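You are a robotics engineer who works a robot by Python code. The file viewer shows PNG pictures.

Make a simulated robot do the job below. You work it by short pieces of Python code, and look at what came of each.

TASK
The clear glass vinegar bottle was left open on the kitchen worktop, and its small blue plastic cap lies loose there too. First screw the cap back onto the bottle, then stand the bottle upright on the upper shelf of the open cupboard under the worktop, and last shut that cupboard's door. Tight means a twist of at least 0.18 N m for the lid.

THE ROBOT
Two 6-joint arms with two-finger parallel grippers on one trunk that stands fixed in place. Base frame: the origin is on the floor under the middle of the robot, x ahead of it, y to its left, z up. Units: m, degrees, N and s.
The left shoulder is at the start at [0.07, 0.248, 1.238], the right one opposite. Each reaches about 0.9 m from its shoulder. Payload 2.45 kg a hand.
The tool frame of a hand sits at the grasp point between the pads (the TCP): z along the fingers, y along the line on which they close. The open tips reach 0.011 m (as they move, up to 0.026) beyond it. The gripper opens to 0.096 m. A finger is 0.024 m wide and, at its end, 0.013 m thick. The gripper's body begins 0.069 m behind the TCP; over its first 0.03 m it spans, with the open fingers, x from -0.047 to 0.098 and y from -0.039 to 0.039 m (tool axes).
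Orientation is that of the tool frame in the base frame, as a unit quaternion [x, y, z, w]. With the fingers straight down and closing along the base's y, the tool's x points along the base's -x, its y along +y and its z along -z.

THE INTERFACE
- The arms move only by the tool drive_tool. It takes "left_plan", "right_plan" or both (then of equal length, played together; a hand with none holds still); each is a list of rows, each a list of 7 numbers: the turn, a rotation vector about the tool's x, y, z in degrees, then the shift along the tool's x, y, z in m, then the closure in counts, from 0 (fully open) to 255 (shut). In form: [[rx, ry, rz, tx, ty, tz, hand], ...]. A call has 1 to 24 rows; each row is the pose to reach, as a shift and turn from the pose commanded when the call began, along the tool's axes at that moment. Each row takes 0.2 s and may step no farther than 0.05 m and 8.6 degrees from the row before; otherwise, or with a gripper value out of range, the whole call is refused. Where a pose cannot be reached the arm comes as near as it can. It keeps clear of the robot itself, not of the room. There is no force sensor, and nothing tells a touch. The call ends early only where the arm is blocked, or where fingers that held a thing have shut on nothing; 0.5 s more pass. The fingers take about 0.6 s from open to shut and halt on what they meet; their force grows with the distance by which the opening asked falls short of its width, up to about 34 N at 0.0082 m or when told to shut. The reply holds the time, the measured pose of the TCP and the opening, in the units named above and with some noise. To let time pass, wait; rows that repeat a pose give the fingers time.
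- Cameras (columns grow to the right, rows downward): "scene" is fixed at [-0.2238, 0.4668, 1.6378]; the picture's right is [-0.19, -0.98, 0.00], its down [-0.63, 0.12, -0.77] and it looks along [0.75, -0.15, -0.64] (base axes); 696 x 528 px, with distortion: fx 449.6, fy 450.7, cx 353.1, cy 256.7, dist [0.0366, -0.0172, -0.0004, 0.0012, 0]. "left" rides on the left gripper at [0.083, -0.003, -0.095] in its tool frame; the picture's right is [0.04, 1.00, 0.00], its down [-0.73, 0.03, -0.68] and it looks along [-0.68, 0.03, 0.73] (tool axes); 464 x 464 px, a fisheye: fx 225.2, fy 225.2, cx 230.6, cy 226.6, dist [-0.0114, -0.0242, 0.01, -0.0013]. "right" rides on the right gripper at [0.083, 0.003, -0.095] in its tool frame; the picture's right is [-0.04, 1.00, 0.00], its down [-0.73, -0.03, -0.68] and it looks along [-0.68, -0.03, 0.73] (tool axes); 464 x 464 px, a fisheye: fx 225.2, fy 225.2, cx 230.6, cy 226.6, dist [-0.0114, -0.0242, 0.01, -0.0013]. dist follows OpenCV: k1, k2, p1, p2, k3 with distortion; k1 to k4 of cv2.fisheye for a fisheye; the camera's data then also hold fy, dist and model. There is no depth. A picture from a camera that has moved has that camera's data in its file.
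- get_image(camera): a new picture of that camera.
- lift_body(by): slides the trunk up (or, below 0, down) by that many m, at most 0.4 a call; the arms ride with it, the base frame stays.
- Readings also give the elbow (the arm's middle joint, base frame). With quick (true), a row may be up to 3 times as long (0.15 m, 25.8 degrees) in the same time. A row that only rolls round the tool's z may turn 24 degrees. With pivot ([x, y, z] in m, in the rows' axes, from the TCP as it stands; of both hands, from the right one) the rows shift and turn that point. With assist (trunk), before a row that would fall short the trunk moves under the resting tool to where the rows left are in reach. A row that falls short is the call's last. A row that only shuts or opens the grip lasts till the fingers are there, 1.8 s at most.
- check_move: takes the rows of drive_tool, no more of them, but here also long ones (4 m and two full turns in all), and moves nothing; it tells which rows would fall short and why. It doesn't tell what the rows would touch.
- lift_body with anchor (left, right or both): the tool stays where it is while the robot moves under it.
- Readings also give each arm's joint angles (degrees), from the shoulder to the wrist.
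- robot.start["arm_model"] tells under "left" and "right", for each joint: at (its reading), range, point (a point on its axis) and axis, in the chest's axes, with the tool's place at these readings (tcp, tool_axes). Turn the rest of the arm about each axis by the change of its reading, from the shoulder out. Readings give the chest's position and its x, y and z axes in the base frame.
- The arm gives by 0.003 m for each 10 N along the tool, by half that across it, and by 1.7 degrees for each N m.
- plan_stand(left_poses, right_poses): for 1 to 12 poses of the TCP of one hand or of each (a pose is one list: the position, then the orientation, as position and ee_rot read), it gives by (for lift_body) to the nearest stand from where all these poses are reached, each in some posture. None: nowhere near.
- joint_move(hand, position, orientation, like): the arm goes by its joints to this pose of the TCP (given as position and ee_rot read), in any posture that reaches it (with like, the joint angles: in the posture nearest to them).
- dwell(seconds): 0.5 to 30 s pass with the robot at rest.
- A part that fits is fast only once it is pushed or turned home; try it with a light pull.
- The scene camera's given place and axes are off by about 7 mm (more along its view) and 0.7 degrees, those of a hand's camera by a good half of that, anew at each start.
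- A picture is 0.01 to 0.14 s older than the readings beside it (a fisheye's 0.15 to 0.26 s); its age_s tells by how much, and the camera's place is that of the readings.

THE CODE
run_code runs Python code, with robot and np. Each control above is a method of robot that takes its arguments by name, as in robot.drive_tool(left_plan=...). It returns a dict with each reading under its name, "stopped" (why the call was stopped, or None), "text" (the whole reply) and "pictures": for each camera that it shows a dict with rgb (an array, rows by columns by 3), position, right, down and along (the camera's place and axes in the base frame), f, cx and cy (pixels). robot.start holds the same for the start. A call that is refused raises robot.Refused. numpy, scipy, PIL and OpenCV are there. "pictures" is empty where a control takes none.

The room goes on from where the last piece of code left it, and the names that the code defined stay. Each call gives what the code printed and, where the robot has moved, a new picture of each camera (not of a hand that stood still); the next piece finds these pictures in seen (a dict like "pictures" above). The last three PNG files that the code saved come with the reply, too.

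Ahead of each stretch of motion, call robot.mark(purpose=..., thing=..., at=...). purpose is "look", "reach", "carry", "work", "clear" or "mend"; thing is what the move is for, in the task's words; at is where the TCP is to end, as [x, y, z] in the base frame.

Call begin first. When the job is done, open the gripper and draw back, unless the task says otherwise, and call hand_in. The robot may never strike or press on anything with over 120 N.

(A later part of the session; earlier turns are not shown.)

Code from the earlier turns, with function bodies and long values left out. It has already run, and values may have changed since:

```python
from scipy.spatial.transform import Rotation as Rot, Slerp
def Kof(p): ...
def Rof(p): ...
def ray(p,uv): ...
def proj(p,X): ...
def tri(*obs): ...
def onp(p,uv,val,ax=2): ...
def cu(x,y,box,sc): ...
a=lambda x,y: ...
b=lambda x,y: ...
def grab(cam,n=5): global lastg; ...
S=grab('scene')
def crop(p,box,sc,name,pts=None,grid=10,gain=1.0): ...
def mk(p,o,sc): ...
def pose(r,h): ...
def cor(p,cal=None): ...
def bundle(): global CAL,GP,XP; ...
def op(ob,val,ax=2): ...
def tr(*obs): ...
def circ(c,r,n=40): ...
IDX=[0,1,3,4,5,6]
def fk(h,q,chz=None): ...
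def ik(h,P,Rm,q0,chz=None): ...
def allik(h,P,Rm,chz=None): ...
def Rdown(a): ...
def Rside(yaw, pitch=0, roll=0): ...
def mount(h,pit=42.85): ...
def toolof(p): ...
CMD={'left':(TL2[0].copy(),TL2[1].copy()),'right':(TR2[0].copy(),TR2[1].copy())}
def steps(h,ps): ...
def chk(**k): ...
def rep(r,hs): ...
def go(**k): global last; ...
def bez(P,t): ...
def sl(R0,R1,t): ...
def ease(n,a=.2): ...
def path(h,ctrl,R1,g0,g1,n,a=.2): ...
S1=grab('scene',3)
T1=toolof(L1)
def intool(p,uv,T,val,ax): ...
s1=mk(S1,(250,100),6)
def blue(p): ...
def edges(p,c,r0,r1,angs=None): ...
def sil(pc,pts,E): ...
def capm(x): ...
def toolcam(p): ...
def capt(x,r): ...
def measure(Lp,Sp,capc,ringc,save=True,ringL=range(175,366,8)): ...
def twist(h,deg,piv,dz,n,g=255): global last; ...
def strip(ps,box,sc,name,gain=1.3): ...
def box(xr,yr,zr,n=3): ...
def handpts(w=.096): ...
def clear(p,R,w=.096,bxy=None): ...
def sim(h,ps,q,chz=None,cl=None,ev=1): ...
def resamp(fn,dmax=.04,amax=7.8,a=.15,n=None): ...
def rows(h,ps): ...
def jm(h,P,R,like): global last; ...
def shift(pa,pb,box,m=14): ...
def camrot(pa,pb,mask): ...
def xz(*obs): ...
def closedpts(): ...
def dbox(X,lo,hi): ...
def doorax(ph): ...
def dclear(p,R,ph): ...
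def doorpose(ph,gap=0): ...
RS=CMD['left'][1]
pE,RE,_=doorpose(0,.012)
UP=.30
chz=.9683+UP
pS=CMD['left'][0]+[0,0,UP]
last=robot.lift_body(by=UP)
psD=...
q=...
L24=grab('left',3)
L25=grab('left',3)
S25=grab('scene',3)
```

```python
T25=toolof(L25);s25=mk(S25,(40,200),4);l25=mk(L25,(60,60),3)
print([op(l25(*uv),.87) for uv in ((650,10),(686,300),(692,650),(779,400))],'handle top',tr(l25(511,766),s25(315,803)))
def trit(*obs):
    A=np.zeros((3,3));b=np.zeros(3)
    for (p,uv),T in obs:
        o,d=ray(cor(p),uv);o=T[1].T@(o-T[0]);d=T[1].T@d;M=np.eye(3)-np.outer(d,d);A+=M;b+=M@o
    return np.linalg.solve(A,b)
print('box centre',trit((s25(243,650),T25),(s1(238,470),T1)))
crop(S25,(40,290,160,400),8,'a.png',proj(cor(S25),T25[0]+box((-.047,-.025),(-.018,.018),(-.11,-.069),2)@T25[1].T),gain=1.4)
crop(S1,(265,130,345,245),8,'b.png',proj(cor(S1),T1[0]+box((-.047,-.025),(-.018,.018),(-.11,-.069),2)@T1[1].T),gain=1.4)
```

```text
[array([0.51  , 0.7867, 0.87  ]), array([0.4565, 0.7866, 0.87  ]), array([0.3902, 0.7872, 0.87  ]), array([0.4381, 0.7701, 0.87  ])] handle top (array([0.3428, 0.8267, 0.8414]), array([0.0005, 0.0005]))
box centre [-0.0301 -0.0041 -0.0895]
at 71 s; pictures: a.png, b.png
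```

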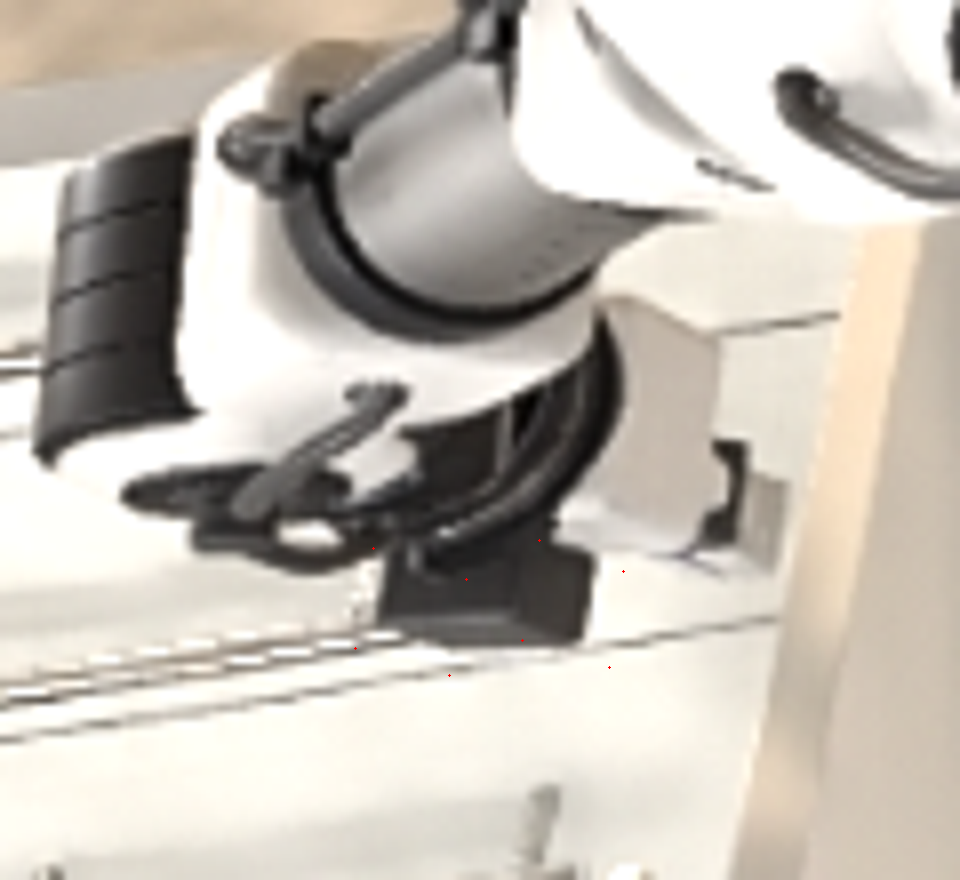

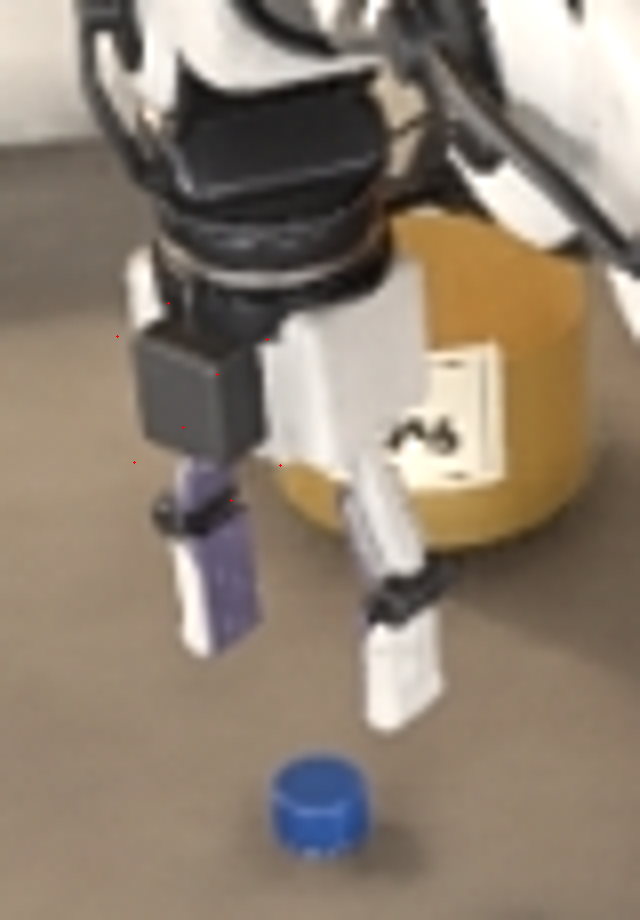

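```python
robot.mark(purpose='work',thing='cupboard door',at=doorpose(90)[0].tolist())
ps=[doorpose(0,.006),doorpose(0)]+[doorpose(85*t) for t in ease(22,.15)]
print(steps('left',ps));go(left=ps)
L26=grab('left',3);S26=grab('scene',3)
crop(L26,(0,0,464,350),3,'a.png',gain=1.2);crop(S26,(130,240,430,480),4,'b.png')
```

```text
(np.float64(0.01529879067945595), np.float64(3.085800604893894))
t 76.9 stopped None chest [0.0045, 0.002, 1.2664]
left [0.564  0.6101 0.8055] err [0.0003 0.0008 0.0004] [-0.36  0.01 -0.01] w 0.0 q [73.7, 41.6, 0.0, 67.1, 139.6, -73.1, 15.8]
at 77 s; pictures: scene, left, a.png, b.png
```

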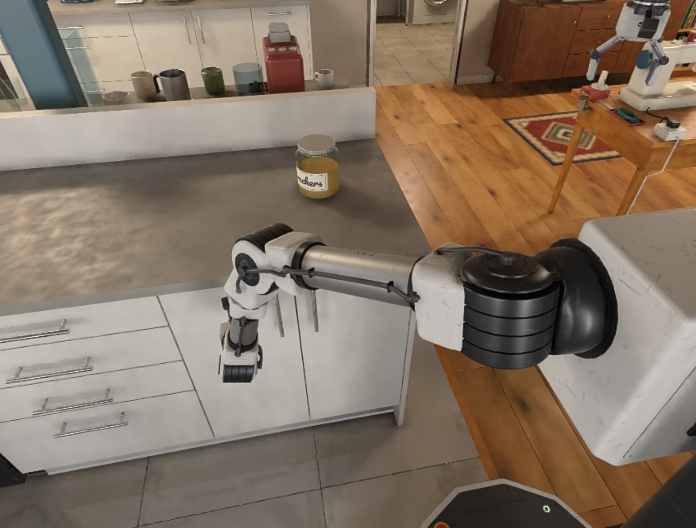

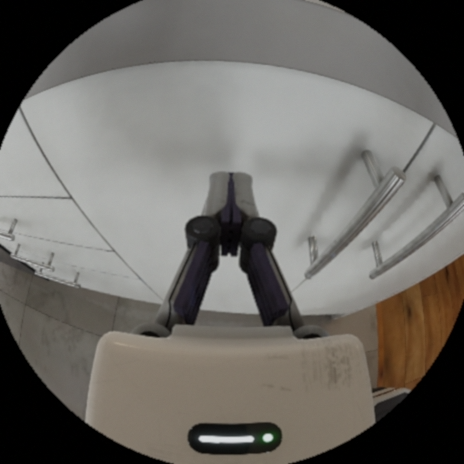

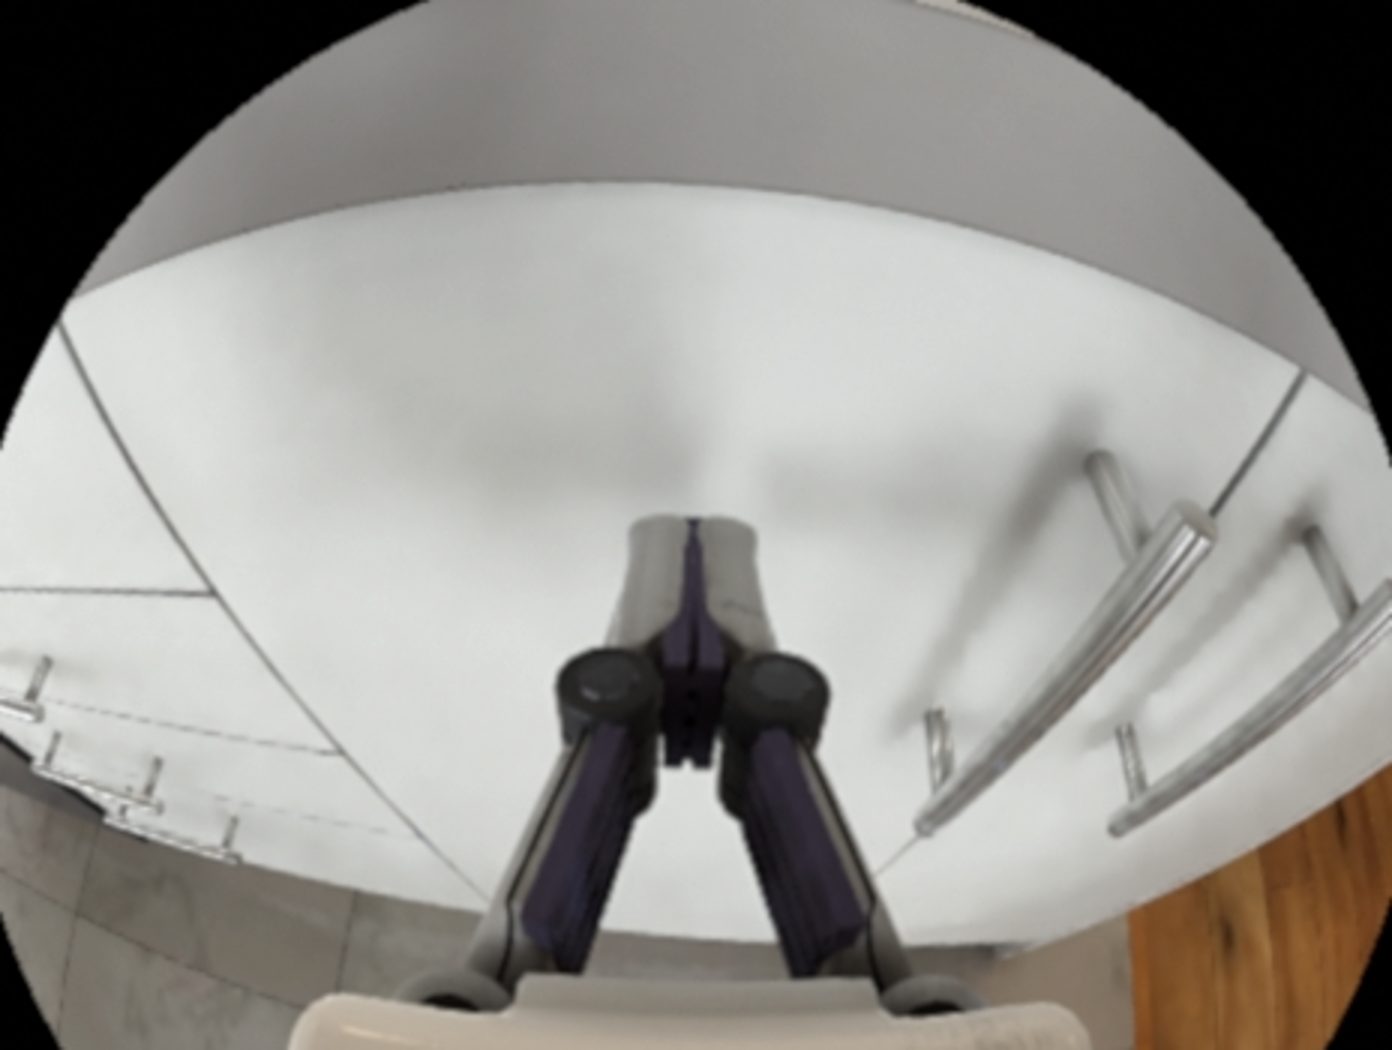

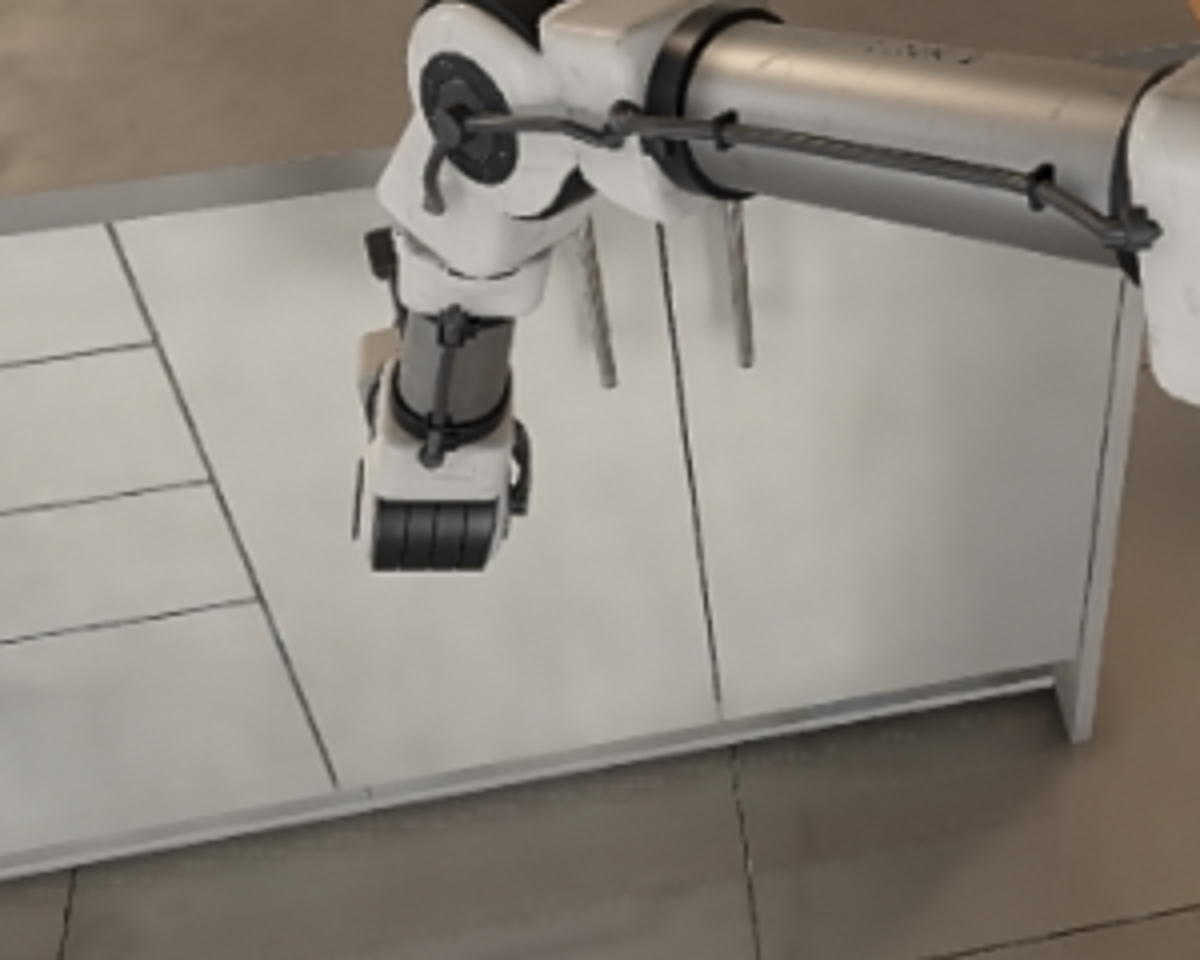

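```python
l26=mk(L26,(0,0),3);s26=mk(S26,(130,240),4)
h1=tr(l26(925,829),s26(609,384))[0];h2=tr(l26(1116,830),s26(746,364))[0];print(h1,h2)
print('posts',op(l26(1098,459),.822),op(l26(1312,532),.822),op(l26(934,711),.694),op(l26(1125,727),.694))
if abs(h1[0]-h2[0])<.004:
    p0,R0=CMD['left'];PZ=np.array([.47,.54,.85])
    ps=path('left',[p0+[-.06,0,.005],PZ],R0,255,0,7,.35)
    t=robot.check_move(left_plan=rows('left',ps))['text'];print(t)
    if t.startswith('every'):
        robot.mark(purpose='clear',thing='cupboard door',at=PZ.tolist());go(left=ps)
        L27=grab('left',3);S27=grab('scene',3);print('jar shift',shift(S,S27,(294,132,342,200)))
        crop(L27,(0,0,464,350),3,'a.png',gain=1.2)
```

```text
[0.5842 0.5119 0.6654] [0.583  0.4183 0.6673]
posts [0.6188 0.5162 0.822 ] [0.6191 0.424  0.822 ] [0.6212 0.5157 0.694 ] [0.6208 0.4225 0.694 ]
every row is in reach
t 78.6 stopped None chest [0.0041, 0.002, 1.2664]
left [0.47   0.54   0.8511] err [0.     0.     0.0011] [-0.04  0.02 -0.05] w 0.0955 q [85.8, 51.2, 0.0, 99.0, 133.0, -84.8, -6.5]
jar shift (array([0.02, 0.  ]), 1.0)
at 79 s; pictures: scene, left, a.png
```

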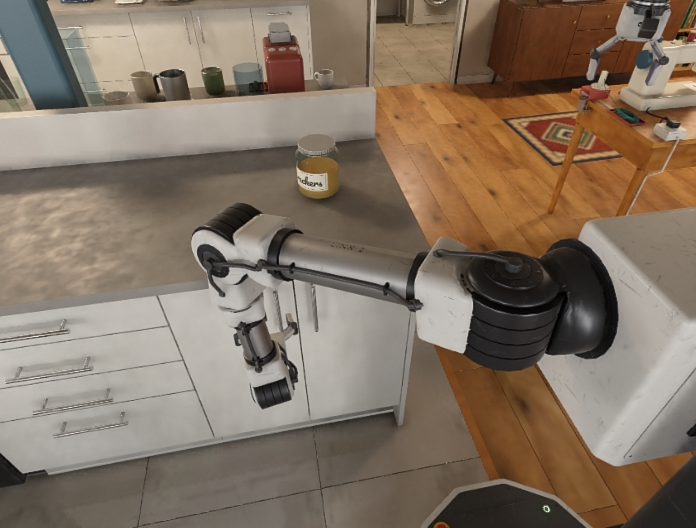

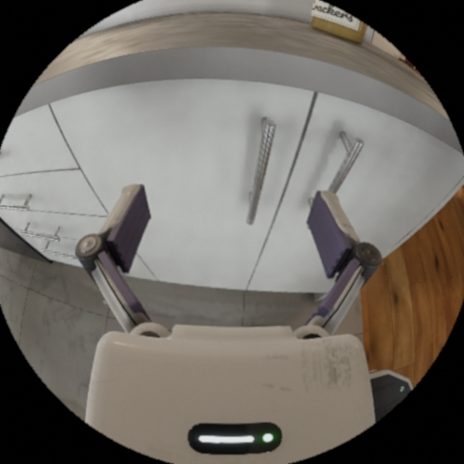

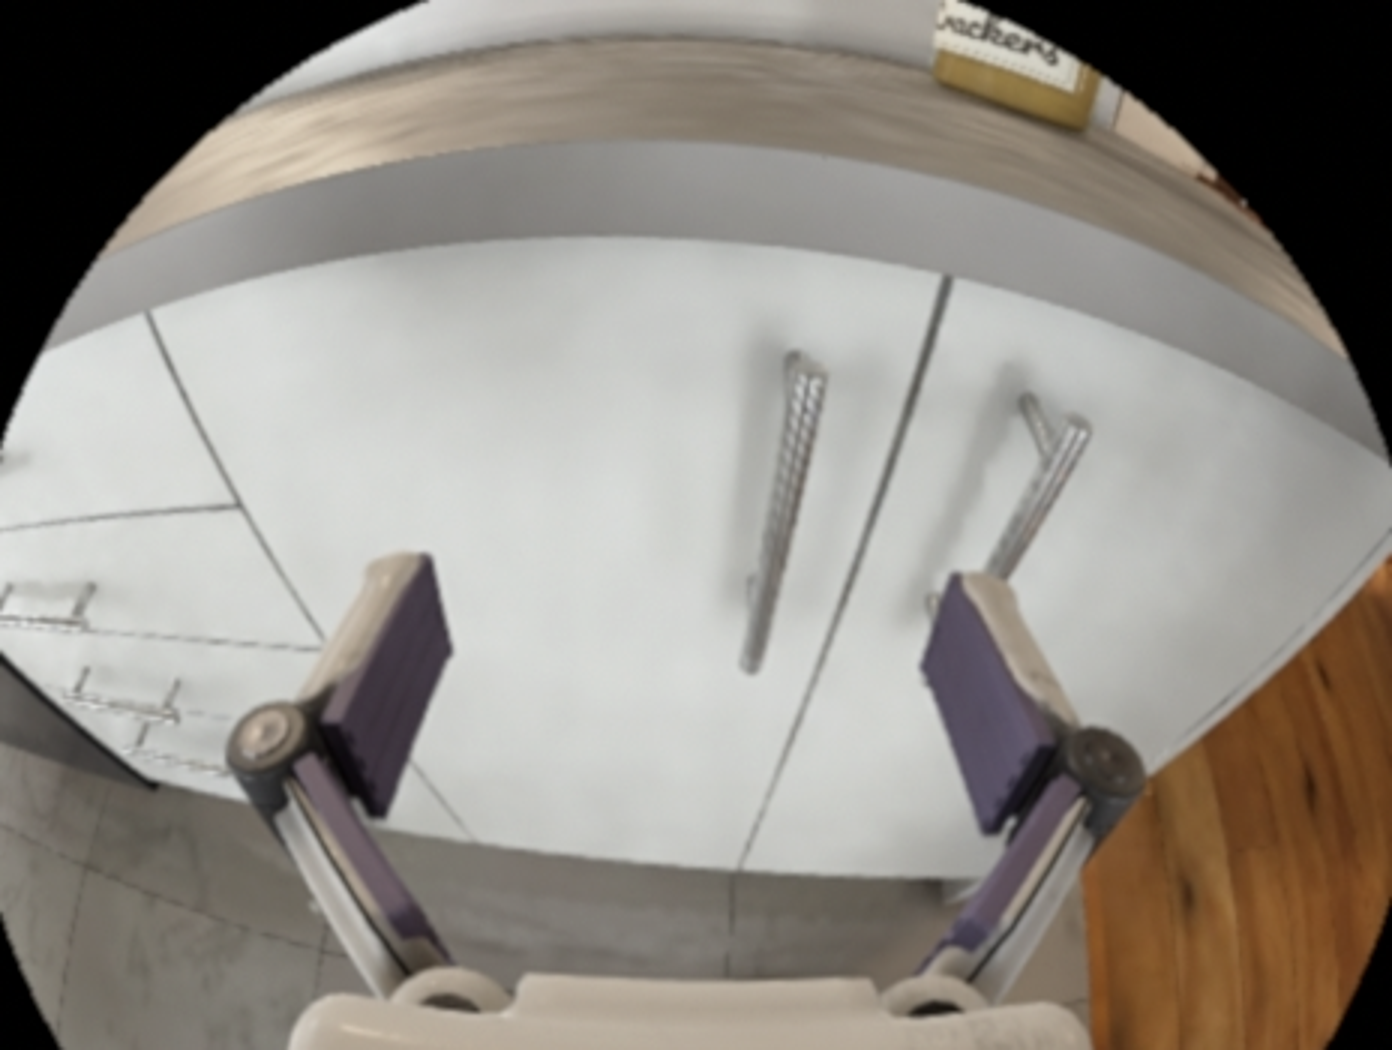

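Request:
hand_in()

```text
Handed in.
```

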